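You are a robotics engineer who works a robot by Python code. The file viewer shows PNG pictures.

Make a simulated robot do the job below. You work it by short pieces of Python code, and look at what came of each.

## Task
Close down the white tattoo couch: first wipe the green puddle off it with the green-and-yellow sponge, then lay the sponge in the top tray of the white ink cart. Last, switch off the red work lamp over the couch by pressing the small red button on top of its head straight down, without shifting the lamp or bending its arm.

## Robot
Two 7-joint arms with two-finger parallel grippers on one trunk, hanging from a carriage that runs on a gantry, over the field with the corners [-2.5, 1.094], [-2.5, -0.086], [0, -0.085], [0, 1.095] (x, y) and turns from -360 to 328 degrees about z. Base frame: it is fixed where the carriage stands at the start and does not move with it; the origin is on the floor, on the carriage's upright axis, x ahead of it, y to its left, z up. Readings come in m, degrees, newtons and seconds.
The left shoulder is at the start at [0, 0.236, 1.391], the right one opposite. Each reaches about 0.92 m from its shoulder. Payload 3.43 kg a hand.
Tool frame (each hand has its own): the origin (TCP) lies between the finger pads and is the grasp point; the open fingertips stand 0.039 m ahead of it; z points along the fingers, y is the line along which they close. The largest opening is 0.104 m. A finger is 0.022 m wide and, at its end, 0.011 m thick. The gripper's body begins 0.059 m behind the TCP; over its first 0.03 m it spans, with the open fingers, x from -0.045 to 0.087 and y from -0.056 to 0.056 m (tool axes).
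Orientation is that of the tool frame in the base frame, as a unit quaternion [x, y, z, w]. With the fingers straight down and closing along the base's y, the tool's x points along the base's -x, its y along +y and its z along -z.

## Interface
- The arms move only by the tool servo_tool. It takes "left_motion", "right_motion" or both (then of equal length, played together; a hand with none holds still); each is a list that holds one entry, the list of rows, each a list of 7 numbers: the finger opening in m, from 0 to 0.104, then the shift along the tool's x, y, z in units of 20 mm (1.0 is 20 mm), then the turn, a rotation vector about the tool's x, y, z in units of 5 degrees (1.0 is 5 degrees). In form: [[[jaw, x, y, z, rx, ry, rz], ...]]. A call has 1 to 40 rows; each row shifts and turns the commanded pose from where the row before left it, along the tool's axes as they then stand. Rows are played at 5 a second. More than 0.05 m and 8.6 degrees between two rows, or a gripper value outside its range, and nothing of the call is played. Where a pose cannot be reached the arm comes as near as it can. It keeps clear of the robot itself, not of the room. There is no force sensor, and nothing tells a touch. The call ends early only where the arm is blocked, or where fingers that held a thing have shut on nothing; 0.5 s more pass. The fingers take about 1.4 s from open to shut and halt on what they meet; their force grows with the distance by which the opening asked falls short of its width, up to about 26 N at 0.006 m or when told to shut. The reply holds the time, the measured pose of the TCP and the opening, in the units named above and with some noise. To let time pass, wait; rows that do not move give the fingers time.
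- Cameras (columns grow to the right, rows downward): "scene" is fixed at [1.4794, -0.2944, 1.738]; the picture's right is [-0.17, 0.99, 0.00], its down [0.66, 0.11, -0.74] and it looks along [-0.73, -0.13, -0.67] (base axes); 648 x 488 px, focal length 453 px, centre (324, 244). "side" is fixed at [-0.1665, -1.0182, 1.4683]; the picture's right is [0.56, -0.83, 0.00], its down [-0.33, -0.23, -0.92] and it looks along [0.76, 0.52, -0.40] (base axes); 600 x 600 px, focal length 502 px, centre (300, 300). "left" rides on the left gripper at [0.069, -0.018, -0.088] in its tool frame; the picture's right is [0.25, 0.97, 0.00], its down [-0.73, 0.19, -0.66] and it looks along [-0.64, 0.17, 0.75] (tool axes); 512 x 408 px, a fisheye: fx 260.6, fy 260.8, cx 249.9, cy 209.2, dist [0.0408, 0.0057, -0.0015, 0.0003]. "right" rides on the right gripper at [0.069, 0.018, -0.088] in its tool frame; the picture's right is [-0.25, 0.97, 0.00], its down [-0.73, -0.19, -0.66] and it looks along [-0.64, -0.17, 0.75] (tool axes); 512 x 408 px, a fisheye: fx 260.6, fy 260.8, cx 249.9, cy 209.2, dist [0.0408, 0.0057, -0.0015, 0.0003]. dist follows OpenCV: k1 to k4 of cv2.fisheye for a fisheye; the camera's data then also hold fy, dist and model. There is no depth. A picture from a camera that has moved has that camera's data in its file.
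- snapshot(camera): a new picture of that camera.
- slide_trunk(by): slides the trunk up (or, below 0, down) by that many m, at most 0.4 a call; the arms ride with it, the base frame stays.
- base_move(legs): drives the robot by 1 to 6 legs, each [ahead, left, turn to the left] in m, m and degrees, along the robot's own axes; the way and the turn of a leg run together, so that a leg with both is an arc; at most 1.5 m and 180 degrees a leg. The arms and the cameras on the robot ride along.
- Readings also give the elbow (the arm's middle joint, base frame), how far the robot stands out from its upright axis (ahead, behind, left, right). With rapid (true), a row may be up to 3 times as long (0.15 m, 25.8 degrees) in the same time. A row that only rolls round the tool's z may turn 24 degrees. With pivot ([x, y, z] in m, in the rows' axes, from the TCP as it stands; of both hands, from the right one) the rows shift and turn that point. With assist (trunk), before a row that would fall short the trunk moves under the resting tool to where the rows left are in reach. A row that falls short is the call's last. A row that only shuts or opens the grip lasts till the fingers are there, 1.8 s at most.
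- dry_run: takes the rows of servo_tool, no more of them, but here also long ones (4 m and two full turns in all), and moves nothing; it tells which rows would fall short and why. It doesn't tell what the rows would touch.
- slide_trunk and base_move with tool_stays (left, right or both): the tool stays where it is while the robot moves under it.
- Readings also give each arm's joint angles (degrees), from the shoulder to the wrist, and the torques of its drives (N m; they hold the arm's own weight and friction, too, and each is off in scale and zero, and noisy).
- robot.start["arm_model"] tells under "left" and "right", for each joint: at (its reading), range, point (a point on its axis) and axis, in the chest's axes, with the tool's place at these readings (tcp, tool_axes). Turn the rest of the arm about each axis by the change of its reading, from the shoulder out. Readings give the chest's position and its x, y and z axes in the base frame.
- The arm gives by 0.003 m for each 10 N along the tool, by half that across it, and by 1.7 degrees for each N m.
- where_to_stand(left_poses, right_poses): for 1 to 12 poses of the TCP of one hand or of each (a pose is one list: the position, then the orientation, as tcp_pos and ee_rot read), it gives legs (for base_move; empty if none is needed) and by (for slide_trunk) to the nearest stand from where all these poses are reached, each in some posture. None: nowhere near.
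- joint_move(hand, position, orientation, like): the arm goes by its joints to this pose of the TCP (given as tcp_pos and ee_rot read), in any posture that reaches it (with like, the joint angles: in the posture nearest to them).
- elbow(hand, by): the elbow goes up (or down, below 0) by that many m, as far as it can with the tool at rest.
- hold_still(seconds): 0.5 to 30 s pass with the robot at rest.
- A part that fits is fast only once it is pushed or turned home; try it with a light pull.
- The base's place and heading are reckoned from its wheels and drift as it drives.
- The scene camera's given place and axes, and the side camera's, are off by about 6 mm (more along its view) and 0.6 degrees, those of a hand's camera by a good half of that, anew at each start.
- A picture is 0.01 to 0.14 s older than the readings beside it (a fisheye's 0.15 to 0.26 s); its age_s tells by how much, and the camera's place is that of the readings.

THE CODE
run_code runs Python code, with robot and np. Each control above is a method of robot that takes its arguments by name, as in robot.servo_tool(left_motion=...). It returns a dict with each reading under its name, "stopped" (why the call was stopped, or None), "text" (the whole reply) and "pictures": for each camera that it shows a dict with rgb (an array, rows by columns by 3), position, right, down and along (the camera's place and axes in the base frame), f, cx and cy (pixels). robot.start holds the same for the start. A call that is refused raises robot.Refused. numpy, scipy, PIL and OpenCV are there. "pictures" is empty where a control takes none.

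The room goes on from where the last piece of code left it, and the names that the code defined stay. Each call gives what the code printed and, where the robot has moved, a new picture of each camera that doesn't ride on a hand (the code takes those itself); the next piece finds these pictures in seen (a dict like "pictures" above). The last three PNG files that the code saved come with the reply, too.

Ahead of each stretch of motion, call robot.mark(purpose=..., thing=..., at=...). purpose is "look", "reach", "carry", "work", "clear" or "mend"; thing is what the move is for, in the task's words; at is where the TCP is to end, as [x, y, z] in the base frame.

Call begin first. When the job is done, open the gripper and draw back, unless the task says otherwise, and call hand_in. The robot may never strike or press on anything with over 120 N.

Request:
begin()

```text
The code runs in /workdir/runs/start0.
clock: 0.0
left_tcp_pos: [0.468, 0.0912, 0.9994]
left_ee_rot: [0.0, 1.0, -0.001, -0.001]
left_gripper_width: 0.1038
left_joint angles: [-17.2, -3.4, 42.1, 70.3, 54.1, -140.3, 71.3]
left_joint torques: [-0.2, 17.1, 14.47, 8.91, 0.2, 0.21, -0.16]
left_elbow: [0.1144, 0.1997, 1.1288]
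right_tcp_pos: [0.4514, -0.3141, 1.1508]
right_ee_rot: [0.0, 1.0, -0.001, 0.0]
right_gripper_width: 0.104
right_joint angles: [9.9, -20.8, 90.9, 47.9, 105.8, 163.9, 96.0]
right_joint torques: [-0.6, 10.67, 10.86, 9.68, 0.03, 0.05, -0.12]
right_elbow: [0.1039, -0.2521, 1.2198]
trunk travel left (down, up): [-0.404, 0.236]
robot x, y, heading: [0.0018, -0.0011, 0.1]
stands out: [0.526, 0.132, 0.325, 0.38]
chest position: [-0.0002, 0.0001, 1.3926]
chest axes: [[1.0, 0.0, 0.0], [0.0, 1.0, 0.0], [0.0, 0.0, 1.0]]
at 0 s; pictures: scene, side
```

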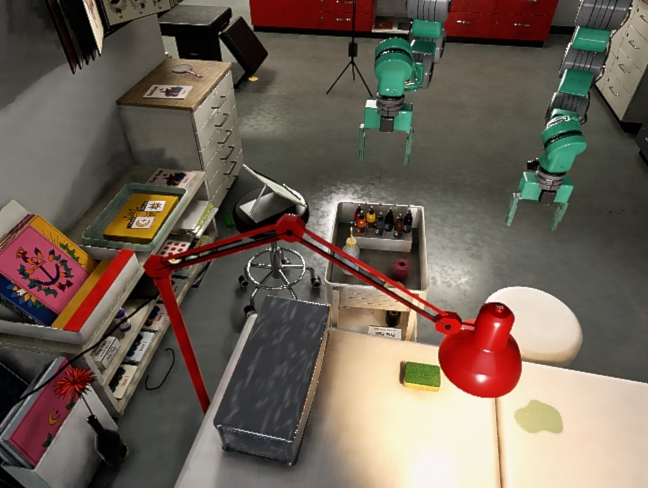

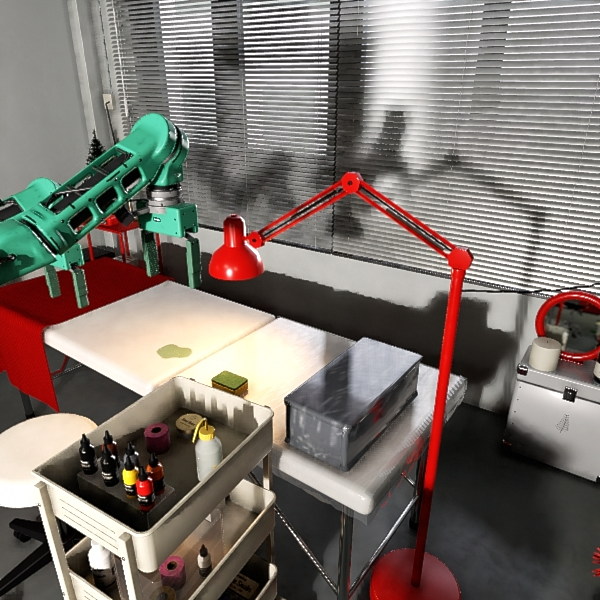

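```python
from PIL import Image
import cv2
print(robot.start.keys())
print(robot.start['arm_model'])
P=robot.start['pictures']
for k,v in P.items():
    print(k,{a:b for a,b in v.items() if a!='rgb'})
def save(rgb,name,crop=None,s=1):
    im=Image.fromarray(rgb)
    if crop: im=im.crop(crop)
    im=im.resize((int(im.width*s),int(im.height*s)),Image.LANCZOS); im.save(name)
L=robot.snapshot(camera='left');R=robot.snapshot(camera='right')
print(L['text'])
save(np.hstack([L['pictures']['left']['rgb'],R['pictures']['right']['rgb']]),'hands.png',s=1.8)
save(P['scene']['rgb'],'scene.png',(300,170,648,488),3.5)
save(P['side']['rgb'],'side.png',(0,190,330,560),3.3)
```

```text
dict_keys(['stopped', 'text', 'clock', 'left_tcp_pos', 'left_ee_rot', 'left_gripper_width', 'left_joint angles', 'left_joint torques', 'left_elbow', 'right_tcp_pos', 'right_ee_rot', 'right_gripper_width', 'right_joint angles', 'right_joint torques', 'right_elbow', 'trunk travel left (down, up)', 'robot x, y, heading', 'stands out', 'chest position', 'chest axes', 'pictures', 'arm_model'])
{'left': {'at': [-17.16, -3.38, 42.12, 70.31, 54.13, -140.25, 71.3], 'range': [[-107.0, 107.0], [-66.0, 124.0], [-26.0, 95.0], [2.0, 147.0], [-164.0, 164.0], [-164.0, 164.0], [-172.0, 172.0]], 'point': [[0.0, 0.2359, 0.1028], [0.0, 0.2359, 0.0], [-0.0091, 0.2387, -0.1614], [0.1155, 0.2002, -0.264], [0.2361, 0.163, -0.2602], [0.4673, 0.0916, -0.1766], [0.4674, 0.0916, -0.2466]], 'axis': [[0.0, 0.0, 1.0], [-0.2951, -0.9555, 0.0], [-0.2951, -0.9555, 0.0], [-0.2951, -0.9555, 0.0], [-0.9031, 0.2789, -0.3264], [-0.8203, -0.2777, 0.5], [-0.0001, -0.0001, 1.0]], 'slides': [False, False, False, False, False, False, False], 'tcp': [0.4674, 0.0916, -0.3911], 'tool_axes': [[-1.0, 0.0001, -0.0001], [0.0001, 1.0, 0.0001], [0.0001, 0.0001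, -1.0]]}, 'right': {'at': [9.89, -20.76, 90.92, 47.91, 105.84, 163.86, 95.96], 'range': [[-107.0, 107.0], [-66.0, 124.0], [-26.0, 95.0], [2.0, 147.0], [-164.0, 164.0], [-164.0, 164.0], [-172.0, 172.0]], 'point': [[0.0, -0.2359, 0.1028], [0.0, -0.2359, 0.0], [-0.0565, -0.2261, -0.1512], [0.1059, -0.2544, -0.1708], [0.2281, -0.2757, -0.1472], [0.4507, -0.3145, -0.0267], [0.4507, -0.3144, -0.0967]], 'axis': [[0.0, 0.0, -1.0], [-0.1717, -0.9852, 0.0], [-0.1717, -0.9852, 0.0], [-0.1717, -0.9852, 0.0], [0.8693, -0.1515, 0.4705], [0.8615, 0.0898, -0.4997], [0.0005, 0.0002, -1.0]], 'slides': [False, False, False, False, False, False, False], 'tcp': [0.4508, -0.3144, -0.2412], 'tool_axes': [[-1.0, 0.0002, -0.0005], [0.0002, 1.0, 0.0002], [0.0005, 0.0002, -1.0]]}}
scene {'position': array([ 1.4794, -0.2944,  1.738 ]), 'right': array([-0.1718,  0.9851,  0.    ]), 'down': array([ 0.6581,  0.1148, -0.7441]), 'along': array([-0.733 , -0.1278, -0.6681]), 'f': 452.8, 'cx': 324.0, 'cy': 244.0, 'age_s': 0.108}
right {'position': array([ 0.3816, -0.2962,  1.237 ]), 'right': array([2.532e-01, 9.674e-01, 2.000e-04]), 'down': array([ 0.7293, -0.191 ,  0.6571]), 'along': array([ 0.6356, -0.1662, -0.7539]), 'f': 260.6, 'cx': 249.9, 'cy': 209.2, 'fy': 260.8, 'dist': array([ 0.0408,  0.0057, -0.0015,  0.0003]), 'model': 'fisheye', 'age_s': 0.184}
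left {'position': array([0.399 , 0.0729, 1.088 ]), 'right': array([-2.515e-01,  9.678e-01, -2.000e-04]), 'down': array([0.7295, 0.1897, 0.6571]), 'along': array([ 0.6361,  0.1651, -0.7537]), 'f': 260.6, 'cx': 249.9, 'cy': 209.2, 'fy': 260.8, 'dist': array([ 0.0408,  0.0057, -0.0015,  0.0003]), 'model': 'fisheye', 'age_s': 0.209}
side {'position': array([-0.1665, -1.0182,  1.4683]), 'right': array([ 0.5626, -0.8267,  0.    ]), 'down': array([-0.331 , -0.2253, -0.9164]), 'along': array([ 0.7576,  0.5156, -0.4004]), 'f': 502.2, 'cx': 300.0, 'cy': 300.0, 'age_s': 0.114}
taken
at 0 s; pictures: hands.png, scene.png, side.png
```

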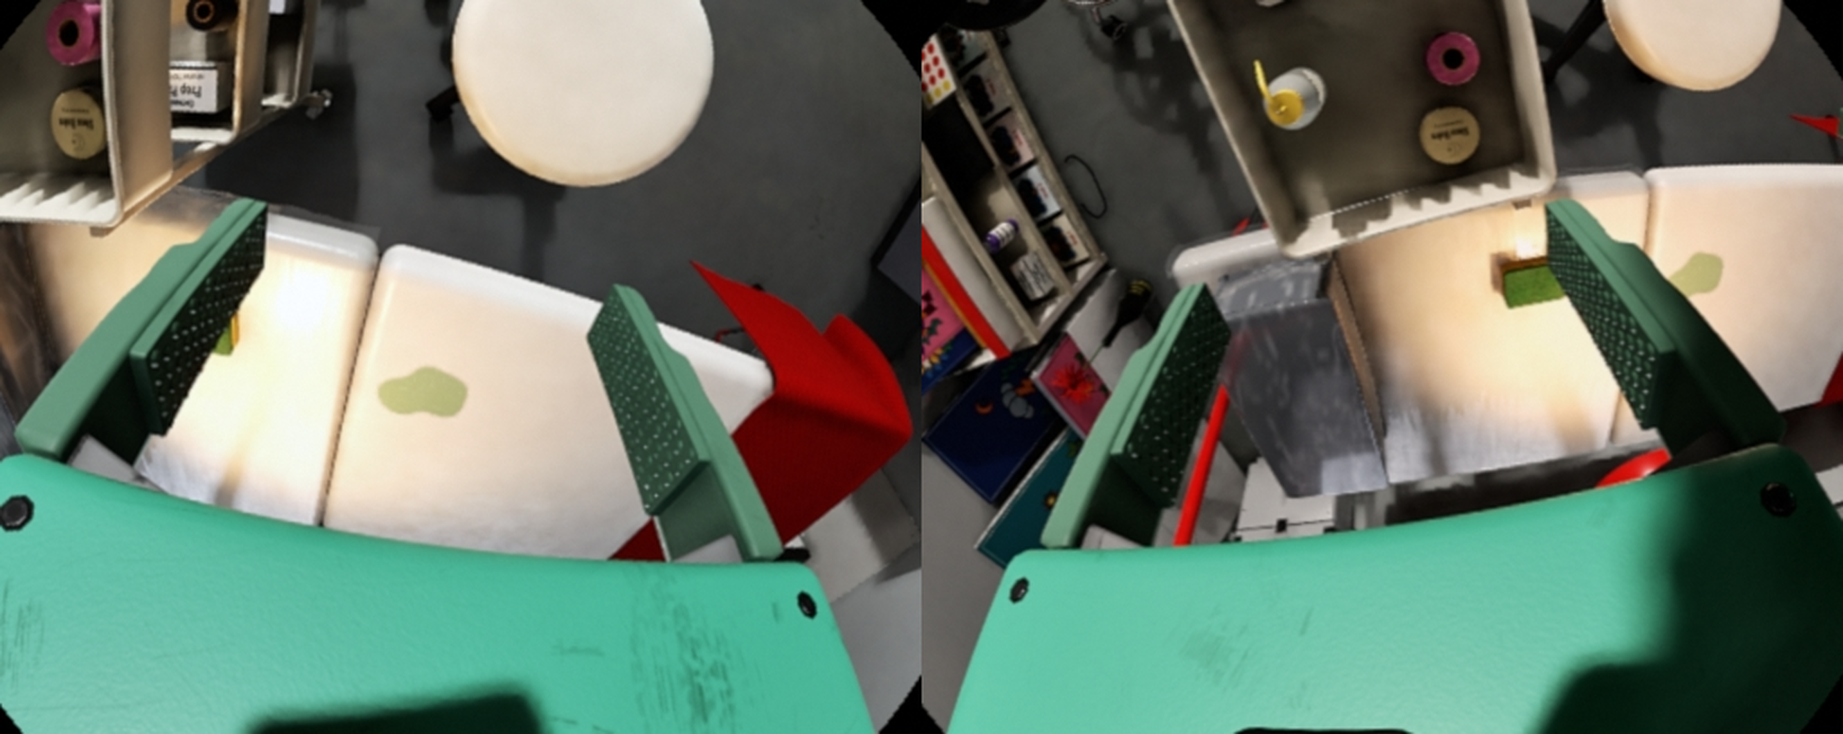

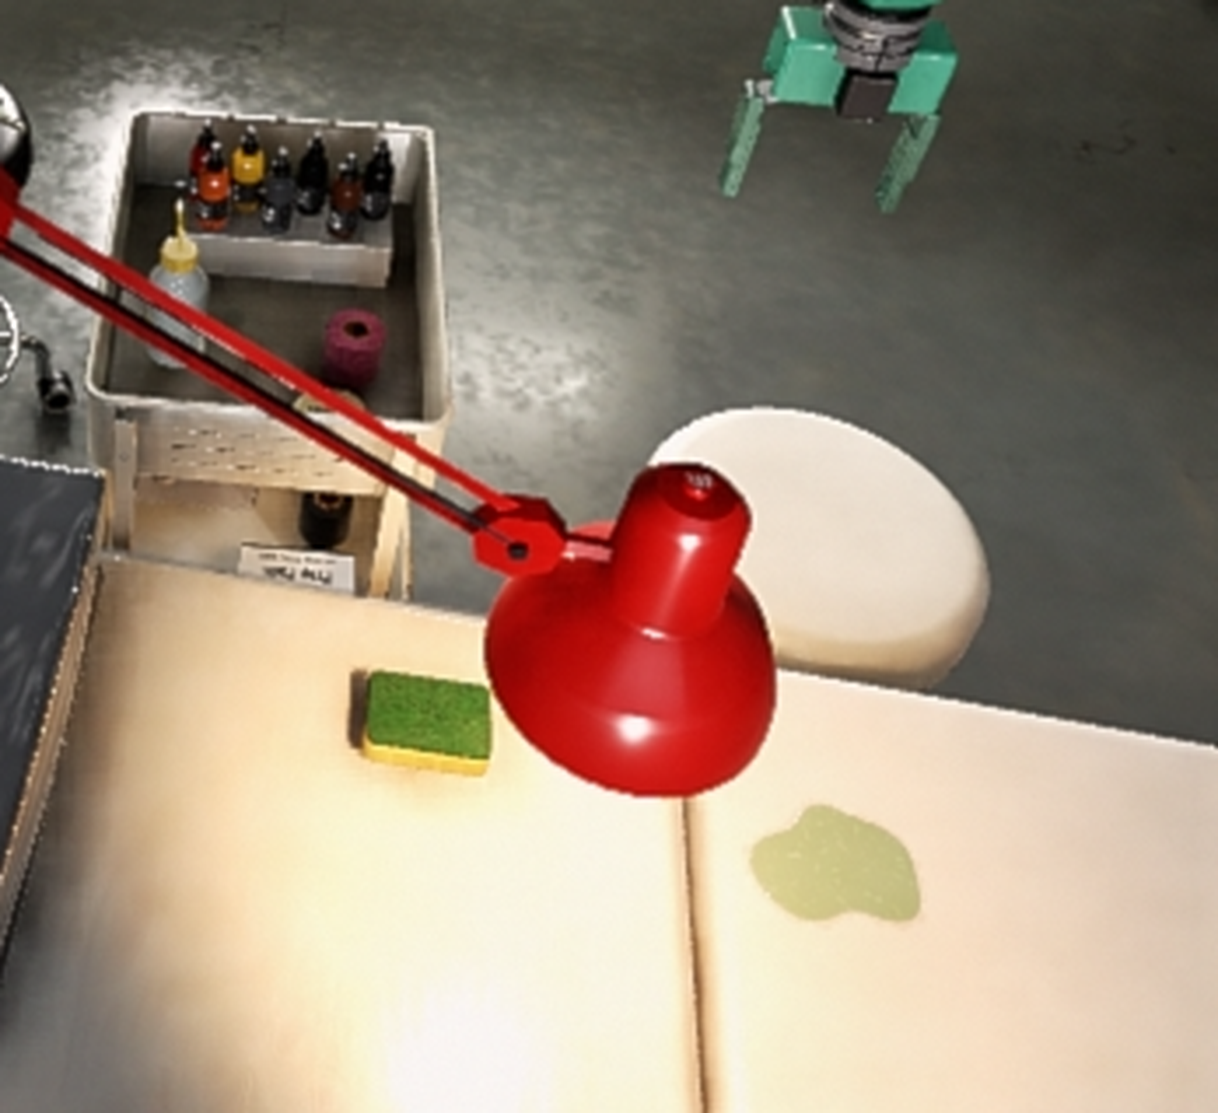

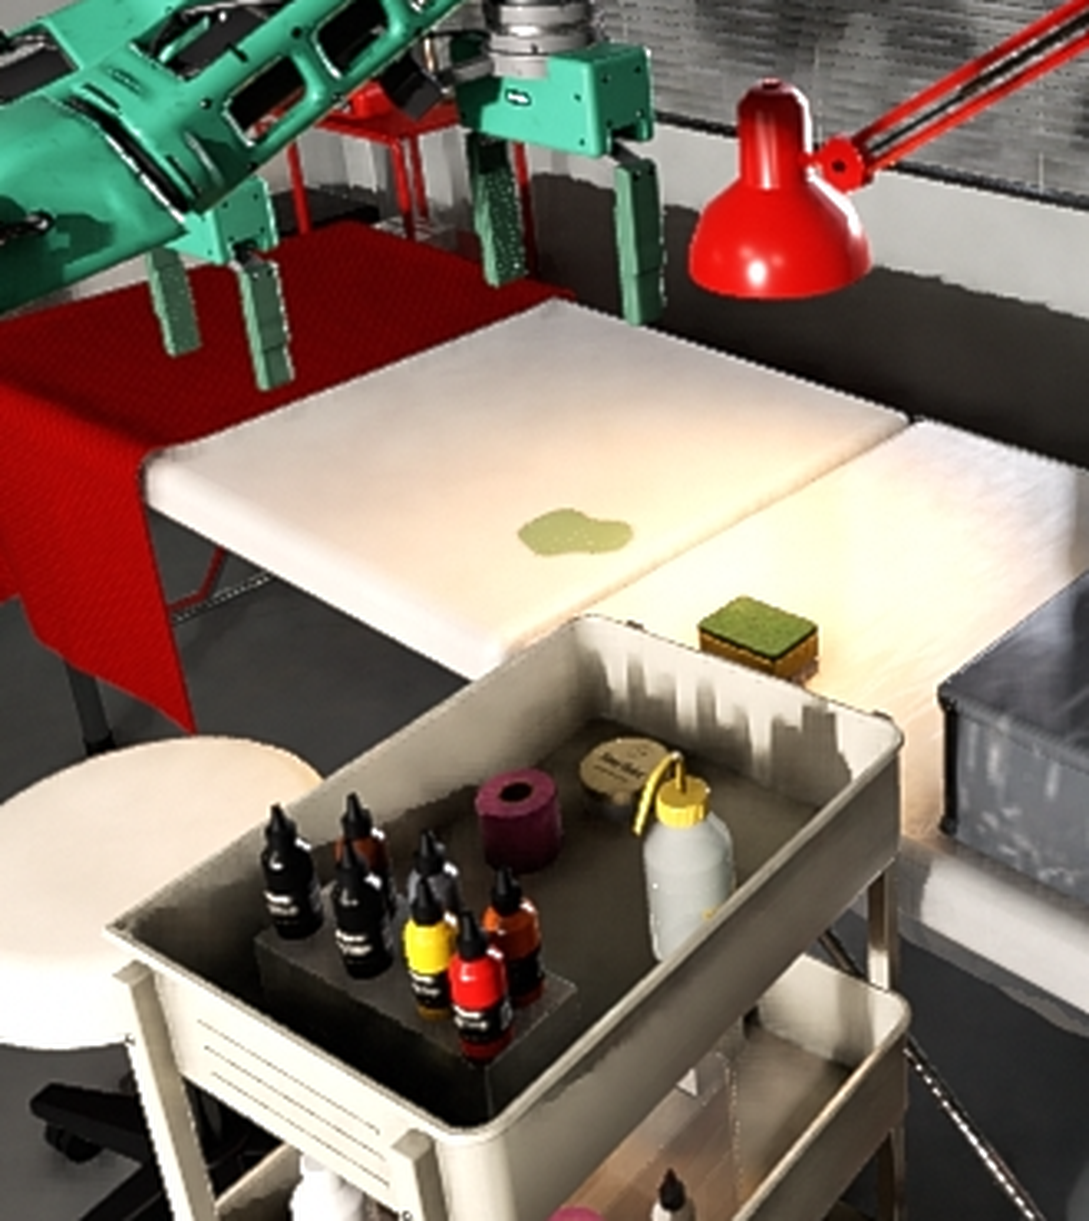

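```python
from scipy.spatial.transform import Rotation as Rot
from PIL import ImageDraw
def snap(c,n=1):
    ps=[robot.snapshot(camera=c)['pictures'][c] for _ in range(n)]
    p=dict(ps[-1]); p['rgb']=np.mean([q['rgb'] for q in ps],0).round().astype(np.uint8)
    for k in ['position','right','down','along']: p[k]=np.mean([q[k] for q in ps],0)
    return p
def Rm(p):
    M=np.array([p['right'],p['down'],p['along']]); u,s,vt=np.linalg.svd(M); return u@vt
def ray(p,u,v):
    if p.get('model')=='fisheye':
        x=(u-p['cx'])/p['f'];y=(v-p['cy'])/p['fy'];td=np.hypot(x,y);t=td;k=p['dist']
        for _ in range(30): t=td/(1+k[0]*t**2+k[1]*t**4+k[2]*t**6+k[3]*t**8)
        d=np.array([x/td*np.sin(t),y/td*np.sin(t),np.cos(t)])
    else:
        d=np.array([(u-p['cx'])/p['f'],(v-p['cy'])/p['f'],1])
    d=Rm(p).T@d
    return np.array(p['position']),d/np.linalg.norm(d)
def proj(p,X):
    c=Rm(p)@(np.array(X)-p['position'])
    if p.get('model')=='fisheye':
        r=np.hypot(c[0],c[1]);t=np.arctan2(r,c[2]);k=p['dist'];td=t*(1+k[0]*t**2+k[1]*t**4+k[2]*t**6+k[3]*t**8)
        return np.array([p['cx']+p['f']*td*c[0]/r,p['cy']+p['fy']*td*c[1]/r])
    return np.array([p['cx']+p['f']*c[0]/c[2],p['cy']+p['f']*c[1]/c[2]])
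def onz(p,u,v,z):
    o,d=ray(p,u,v);return o+d*(z-o[2])/d[2]
def tri(*obs):
    A=np.zeros((3,3));b=np.zeros(3)
    for p,u,v in obs:
        o,d=ray(p,u,v);M=np.eye(3)-np.outer(d,d);A+=M;b+=M@o
    X=np.linalg.solve(A,b)
    return X.round(4),[ (proj(p,X)-[u,v]).round(1).tolist() for p,u,v in obs]
def zoom(p,box,s,step=10,pts=()):
    x0,y0,x1,y1=box
    im=Image.fromarray(p['rgb']).crop(box).resize((int((x1-x0)*s),int((y1-y0)*s)),Image.BICUBIC)
    d=ImageDraw.Draw(im)
    for x in range((x0//step+1)*step,x1,step):
        X=(x-x0+.5)*s; d.line([X,0,X,8],fill=(0,255,255)); d.text((X-8,9),str(x),fill=(0,160,255))
        for y in range((y0//step+1)*step,y1,step):
            Y=(y-y0+.5)*s; d.ellipse([X-1,Y-1,X+1,Y+1],fill=(0,200,255))
    for y in range((y0//step+1)*step,y1,step):
        Y=(y-y0+.5)*s; d.line([0,Y,8,Y],fill=(0,255,255)); d.text((10,Y-5),str(y),fill=(0,160,255))
    for X in pts:
        u,v=proj(p,X);u=(u-x0+.5)*s;v=(v-y0+.5)*s
        d.line([u-4,v,u+4,v],fill=(255,0,255));d.line([u,v-4,u,v+4],fill=(255,0,255))
    return im
def cat(ims,name):
    W=sum(i.width for i in ims);H=max(i.height for i in ims);o=Image.new('RGB',(W,H));x=0
    for i in ims:o.paste(i,(x,0));x+=i.width
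    o.save(name)
S0=snap('scene',5);D0=snap('side',5);L0=snap('left',5);R0=snap('right',5)
cat([zoom(S0,(392,350,452,402),10),zoom(D0,(200,360,260,412),10),zoom(R0,(310,125,370,177),10)],'a.png')
cat([zoom(S0,(430,292,530,402),8),zoom(D0,(195,200,295,300),8)],'b.png')
cat([zoom(S0,(505,390,575,445),8),zoom(D0,(145,325,205,380),9),zoom(L0,(200,190,270,245),8)],'c.png')
```

```text
at 0 s; pictures: a.png, b.png, c.png
```

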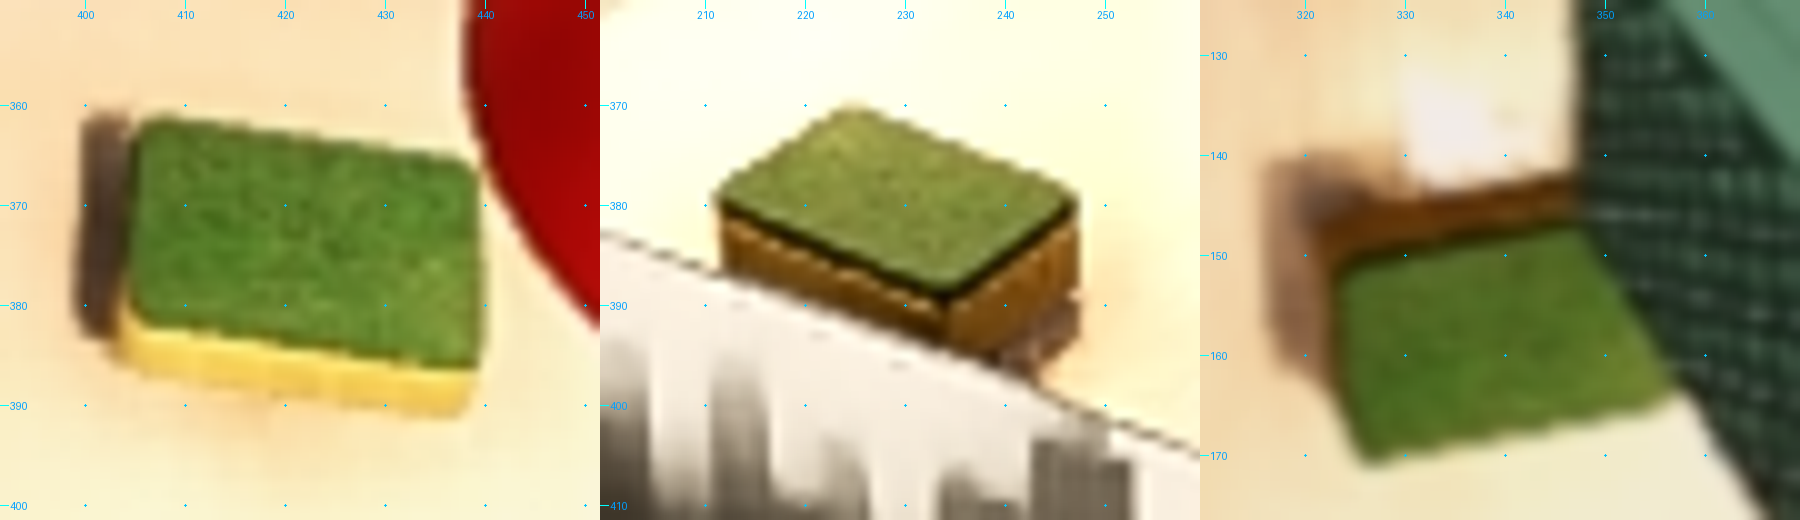

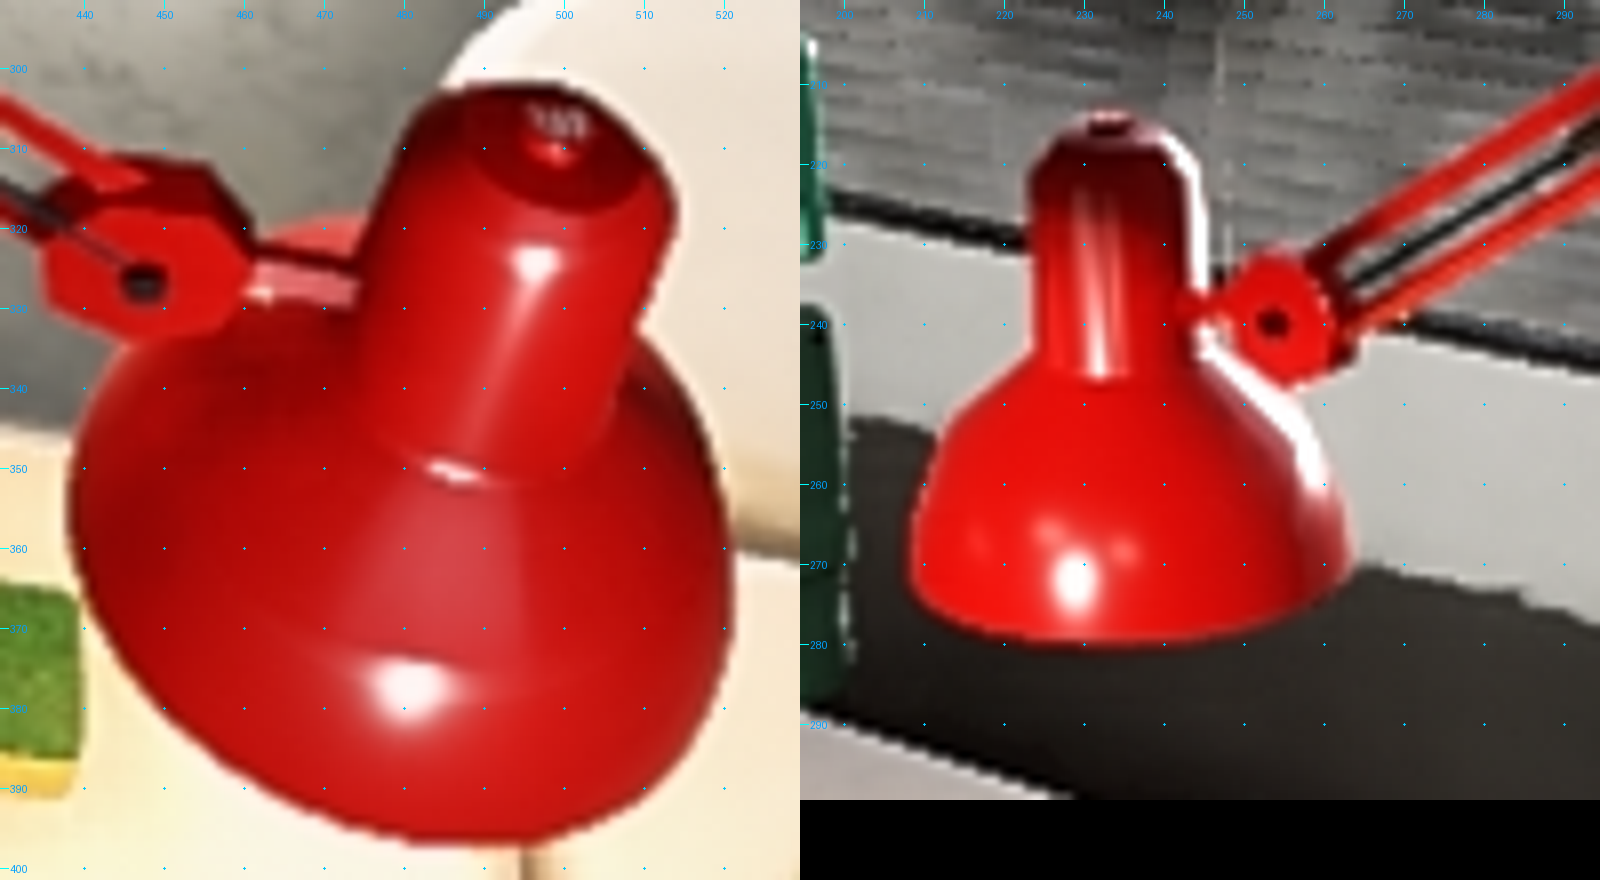

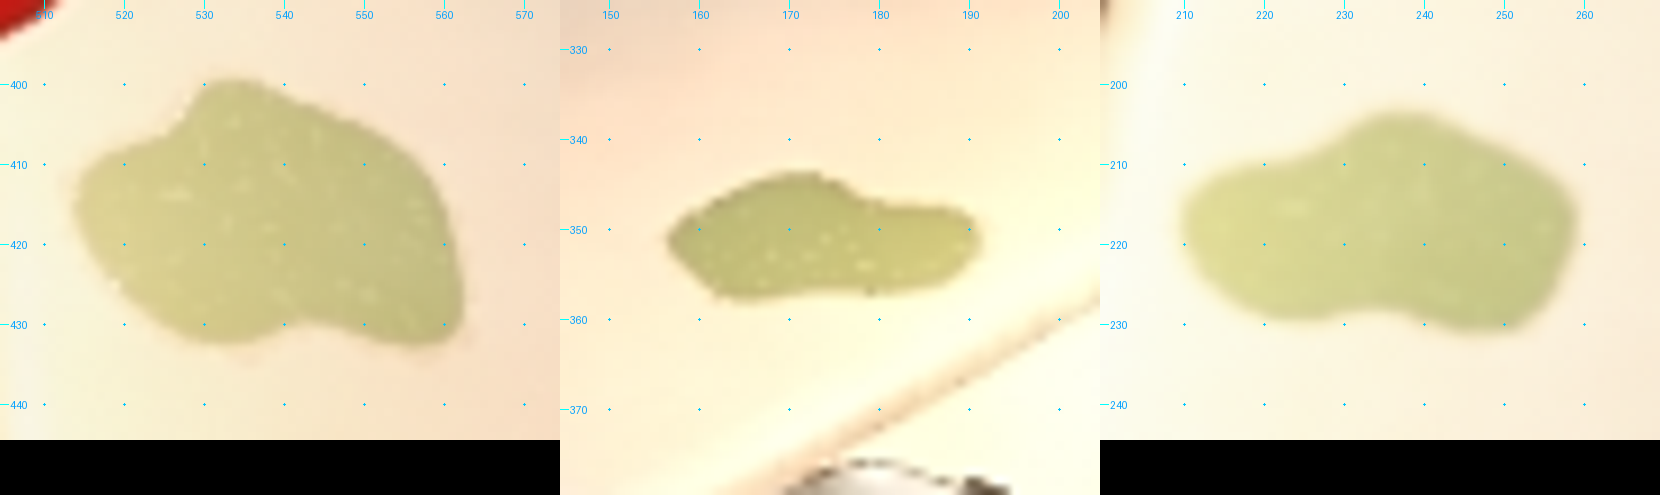

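```python
def pmask(p,box):
    x0,y0,x1,y1=box;a=p['rgb'][y0:y1,x0:x1].astype(int)
    m=((a[...,1]-a[...,2])>45)&(a[...,0]-a[...,1]<20)&(a[...,2]<175)
    n,l,st,c=cv2.connectedComponentsWithStats(m.astype(np.uint8));i=1+np.argmax(st[1:,4])
    cs,_=cv2.findContours((l==i).astype(np.uint8),cv2.RETR_EXTERNAL,cv2.CHAIN_APPROX_NONE)
    return c[i]+[x0,y0],cs[0][:,0]+[x0,y0]
cS,kS=pmask(S0,(505,390,575,445));cD,kD=pmask(D0,(145,325,205,365));cL,kL=pmask(L0,(206,190,270,245))
print('puddle',tri((S0,*cS),(D0,*cD),(L0,*cL)),tri((S0,*cS),(L0,*cL)),tri((S0,*cS),(D0,*cD)),tri((L0,*cL),(D0,*cD)))
print('sp near right',tri((S0,405.5,360.5),(D0,234,389),(R0,322.5,151)))
print('sp far right',tri((S0,404.5,380.5),(D0,248,379),(R0,325.5,171.5)))
print('sp near left',tri((S0,439.5,365.5),(D0,210.5,378.5)))
print('sp far left',tri((S0,440.5,386),(D0,224.5,369)))
print('button',tri((S0,499.5,306.8),(D0,233,214)))
print('knuckle',tri((S0,448,323),(D0,255,239)))
print('elbow',tri((S0,290,228),(D0,351,183)))
print('pole top',tri((S0,157,267),(D0,460,258)))
print('cart far left',tri((S0,428.5,291),(D0,178,376),(R0,351,103),(L0,62,125)))
print('cart far right',tri((S0,324.5,283),(D0,274,411),(R0,203,142)))
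print('cart near right',tri((S0,338,202),(D0,145,538)))
print('cart near left',tri((S0,424,206),(D0,32,471)))
print('tape',tri((S0,401.7,264),(D0,156.5,430),(R0,295.5,32.5),(L0,38.5,18)))
print('tin',tri((D0,190,422),(R0,293.5,75.5),(L0,43,69)))
print('bottle cap',tri((S0,351,240),(D0,207,430),(R0,201,60)))
tips=[]
for h in ['left','right']:
    t=np.array(robot.start[h+'_tcp_pos'])
    for sy in(-1,1):
        for sx in (-1,1): tips.append(t+[sx*.011,sy*.052,-.039]); tips.append(t+[sx*.011,sy*.063,-.039])
cat([zoom(S0,(345,90,425,175),8,pts=tips),zoom(S0,(495,160,585,240),8,pts=tips)],'a.png')
cat([zoom(D0,(30,190,220,320),8,pts=tips)],'b.png')
```

```text
puddle (array([0.8197, 0.1531, 0.6319]), [[0.8, -2.7], [3.3, 1.0], [2.8, 0.3]]) (array([0.8252, 0.1492, 0.6276]), [[-0.9, -0.1], [0.8, 0.4]]) (array([0.8198, 0.1589, 0.629 ]), [[2.8, -1.8], [2.2, 1.3]]) (array([0.8004, 0.1436, 0.6501]), [[0.3, -1.0], [0.4, -0.6]])
sp near right (array([ 0.7277, -0.1916,  0.6605]), [[1.4, -1.7], [2.6, 1.8], [1.6, 0.6]])
sp far right (array([ 0.7913, -0.1906,  0.6607]), [[1.9, -1.6], [2.6, 1.5], [1.1, 0.4]])
sp near left (array([ 0.7305, -0.0971,  0.6627]), [[2.2, -1.3], [2.2, 1.0]])
sp far left (array([ 0.7935, -0.0953,  0.6627]), [[2.4, -1.3], [2.2, 1.0]])
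button (array([ 0.8986, -0.069 ,  1.1138]), [[3.5, -2.7], [2.2, 1.7]])
knuckle (array([ 0.9002, -0.1475,  1.0526]), [[4.0, -2.6], [2.8, 1.6]])
elbow (array([ 0.9015, -0.4469,  1.2435]), [[4.2, -1.5], [3.1, 0.8]])
pole top (array([ 0.9118, -0.7208,  1.1087]), [[3.1, 0.2], [2.6, -0.5]])
cart far left (array([ 0.5662, -0.1512,  0.7804]), [[0.0, -2.1], [2.3, -0.3], [0.1, 1.6], [4.3, -2.9]])
cart far right (array([ 0.5826, -0.443 ,  0.775 ]), [[2.1, -1.5], [2.2, 2.4], [0.7, 1.9]])
cart near right (array([ 0.1897, -0.4671,  0.7729]), [[0.4, -0.3], [1.0, 0.4]])
cart near left (array([ 0.1677, -0.1665,  0.7775]), [[0.2, -0.2], [0.5, 0.3]])
tape (array([ 0.4248, -0.2249,  0.7346]), [[1.1, -0.9], [2.5, 0.0], [-0.5, 0.1], [1.3, -1.4]])
tin (array([ 0.5089, -0.2399,  0.7123]), [[1.1, -0.6], [0.6, -0.3], [0.3, -1.3]])
bottle cap (array([ 0.4232, -0.3886,  0.8069]), [[1.5, -0.2], [1.5, 0.4], [-1.3, 0.0]])
at 0 s; pictures: a.png, b.png
```

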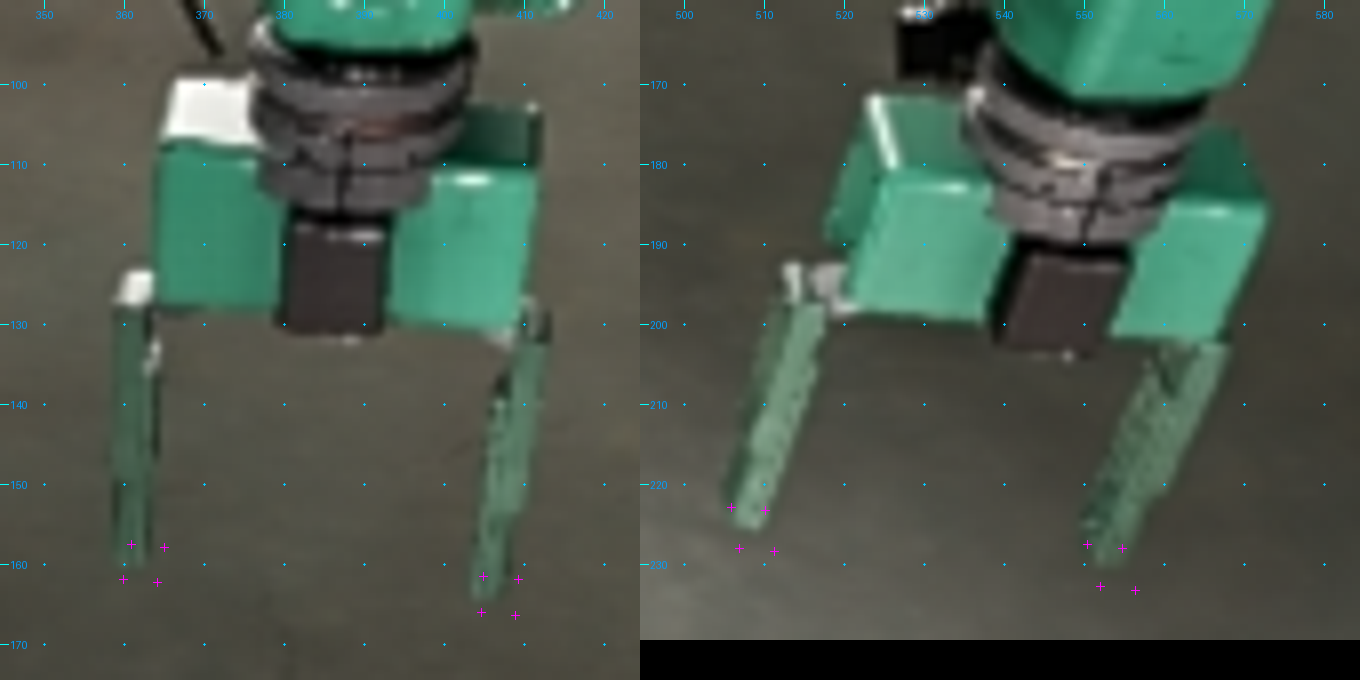

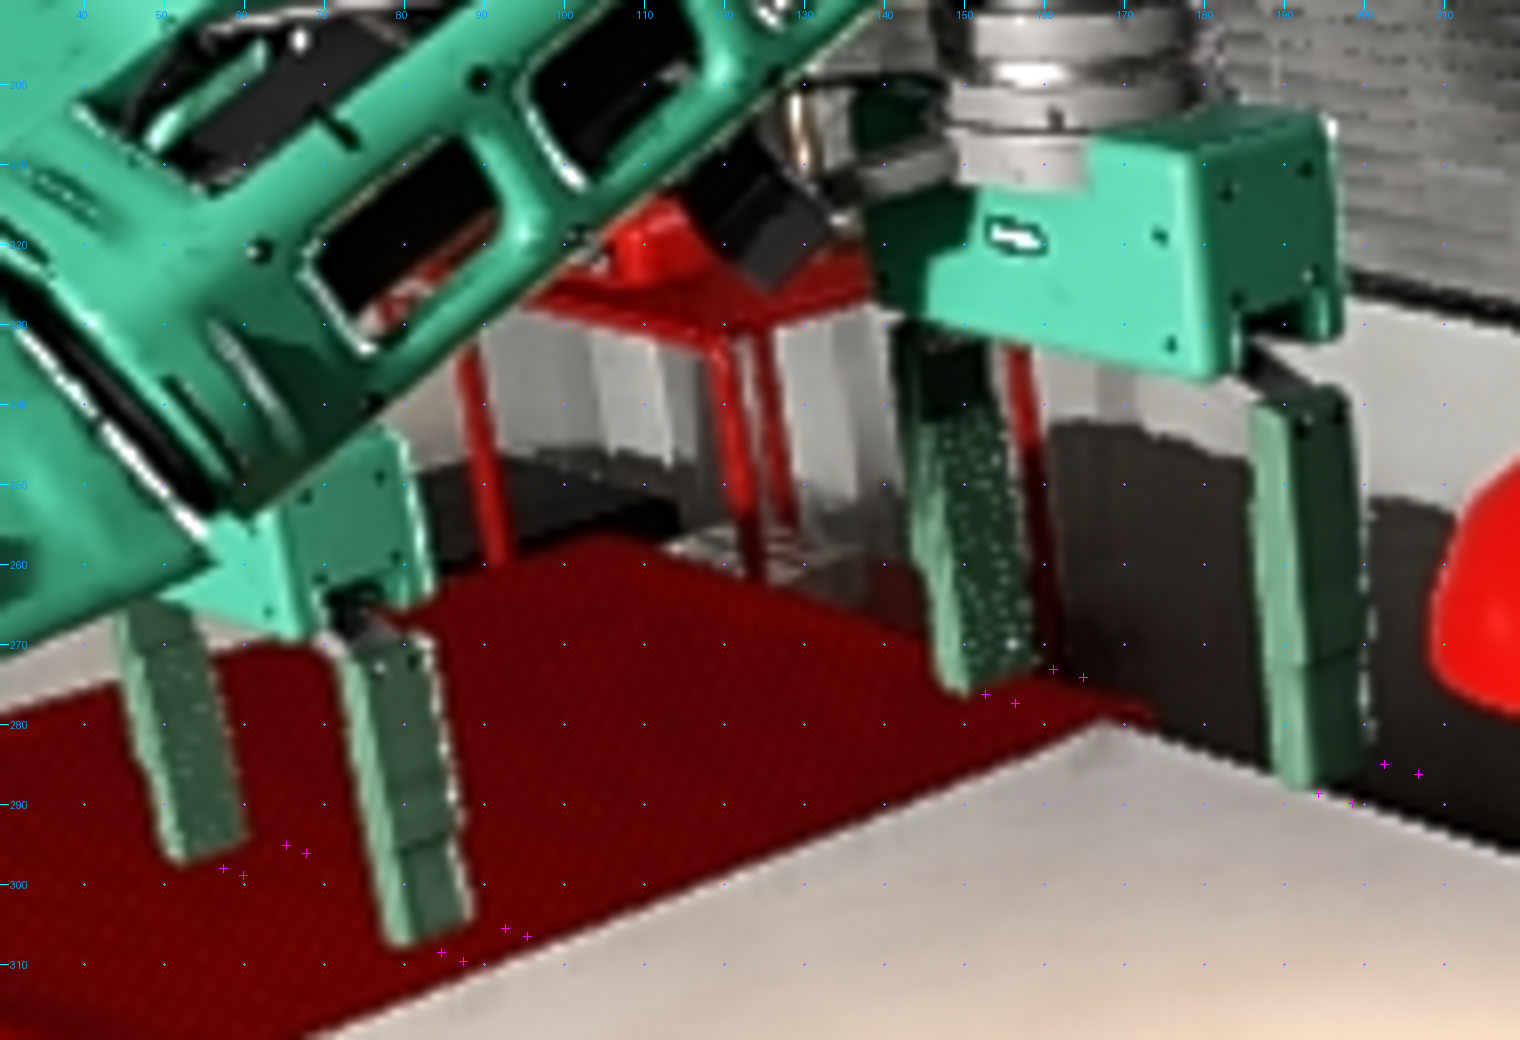

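```python
def tips_of(pos,q,w):
    R_=Rot.from_quat(q);o=[]
    for sy in(-1,1):
        for sx in (-1,1): o.append(np.array(pos)+R_.apply([sx*.011,sy*w/2,.039]))
    return o
st=robot.start
zoom(L0,(0,0,450,300),4,step=20,pts=tips_of(st['left_tcp_pos'],st['left_ee_rot'],.104)).save('a.png')
zoom(R0,(100,0,512,300),4,step=20,pts=tips_of(st['right_tcp_pos'],st['right_ee_rot'],.104)).save('b.png')
cat([zoom(S0,(315,190,440,345),7),zoom(D0,(130,360,290,500),6)],'c.png')
print(L0['position'],R0['position'],L.keys())
```

```text
[0.399  0.0729 1.088 ] [ 0.3816 -0.2962  1.237 ] dict_keys(['stopped', 'text', 'taken', 'pictures'])
at 0 s; pictures: a.png, b.png, c.png
```

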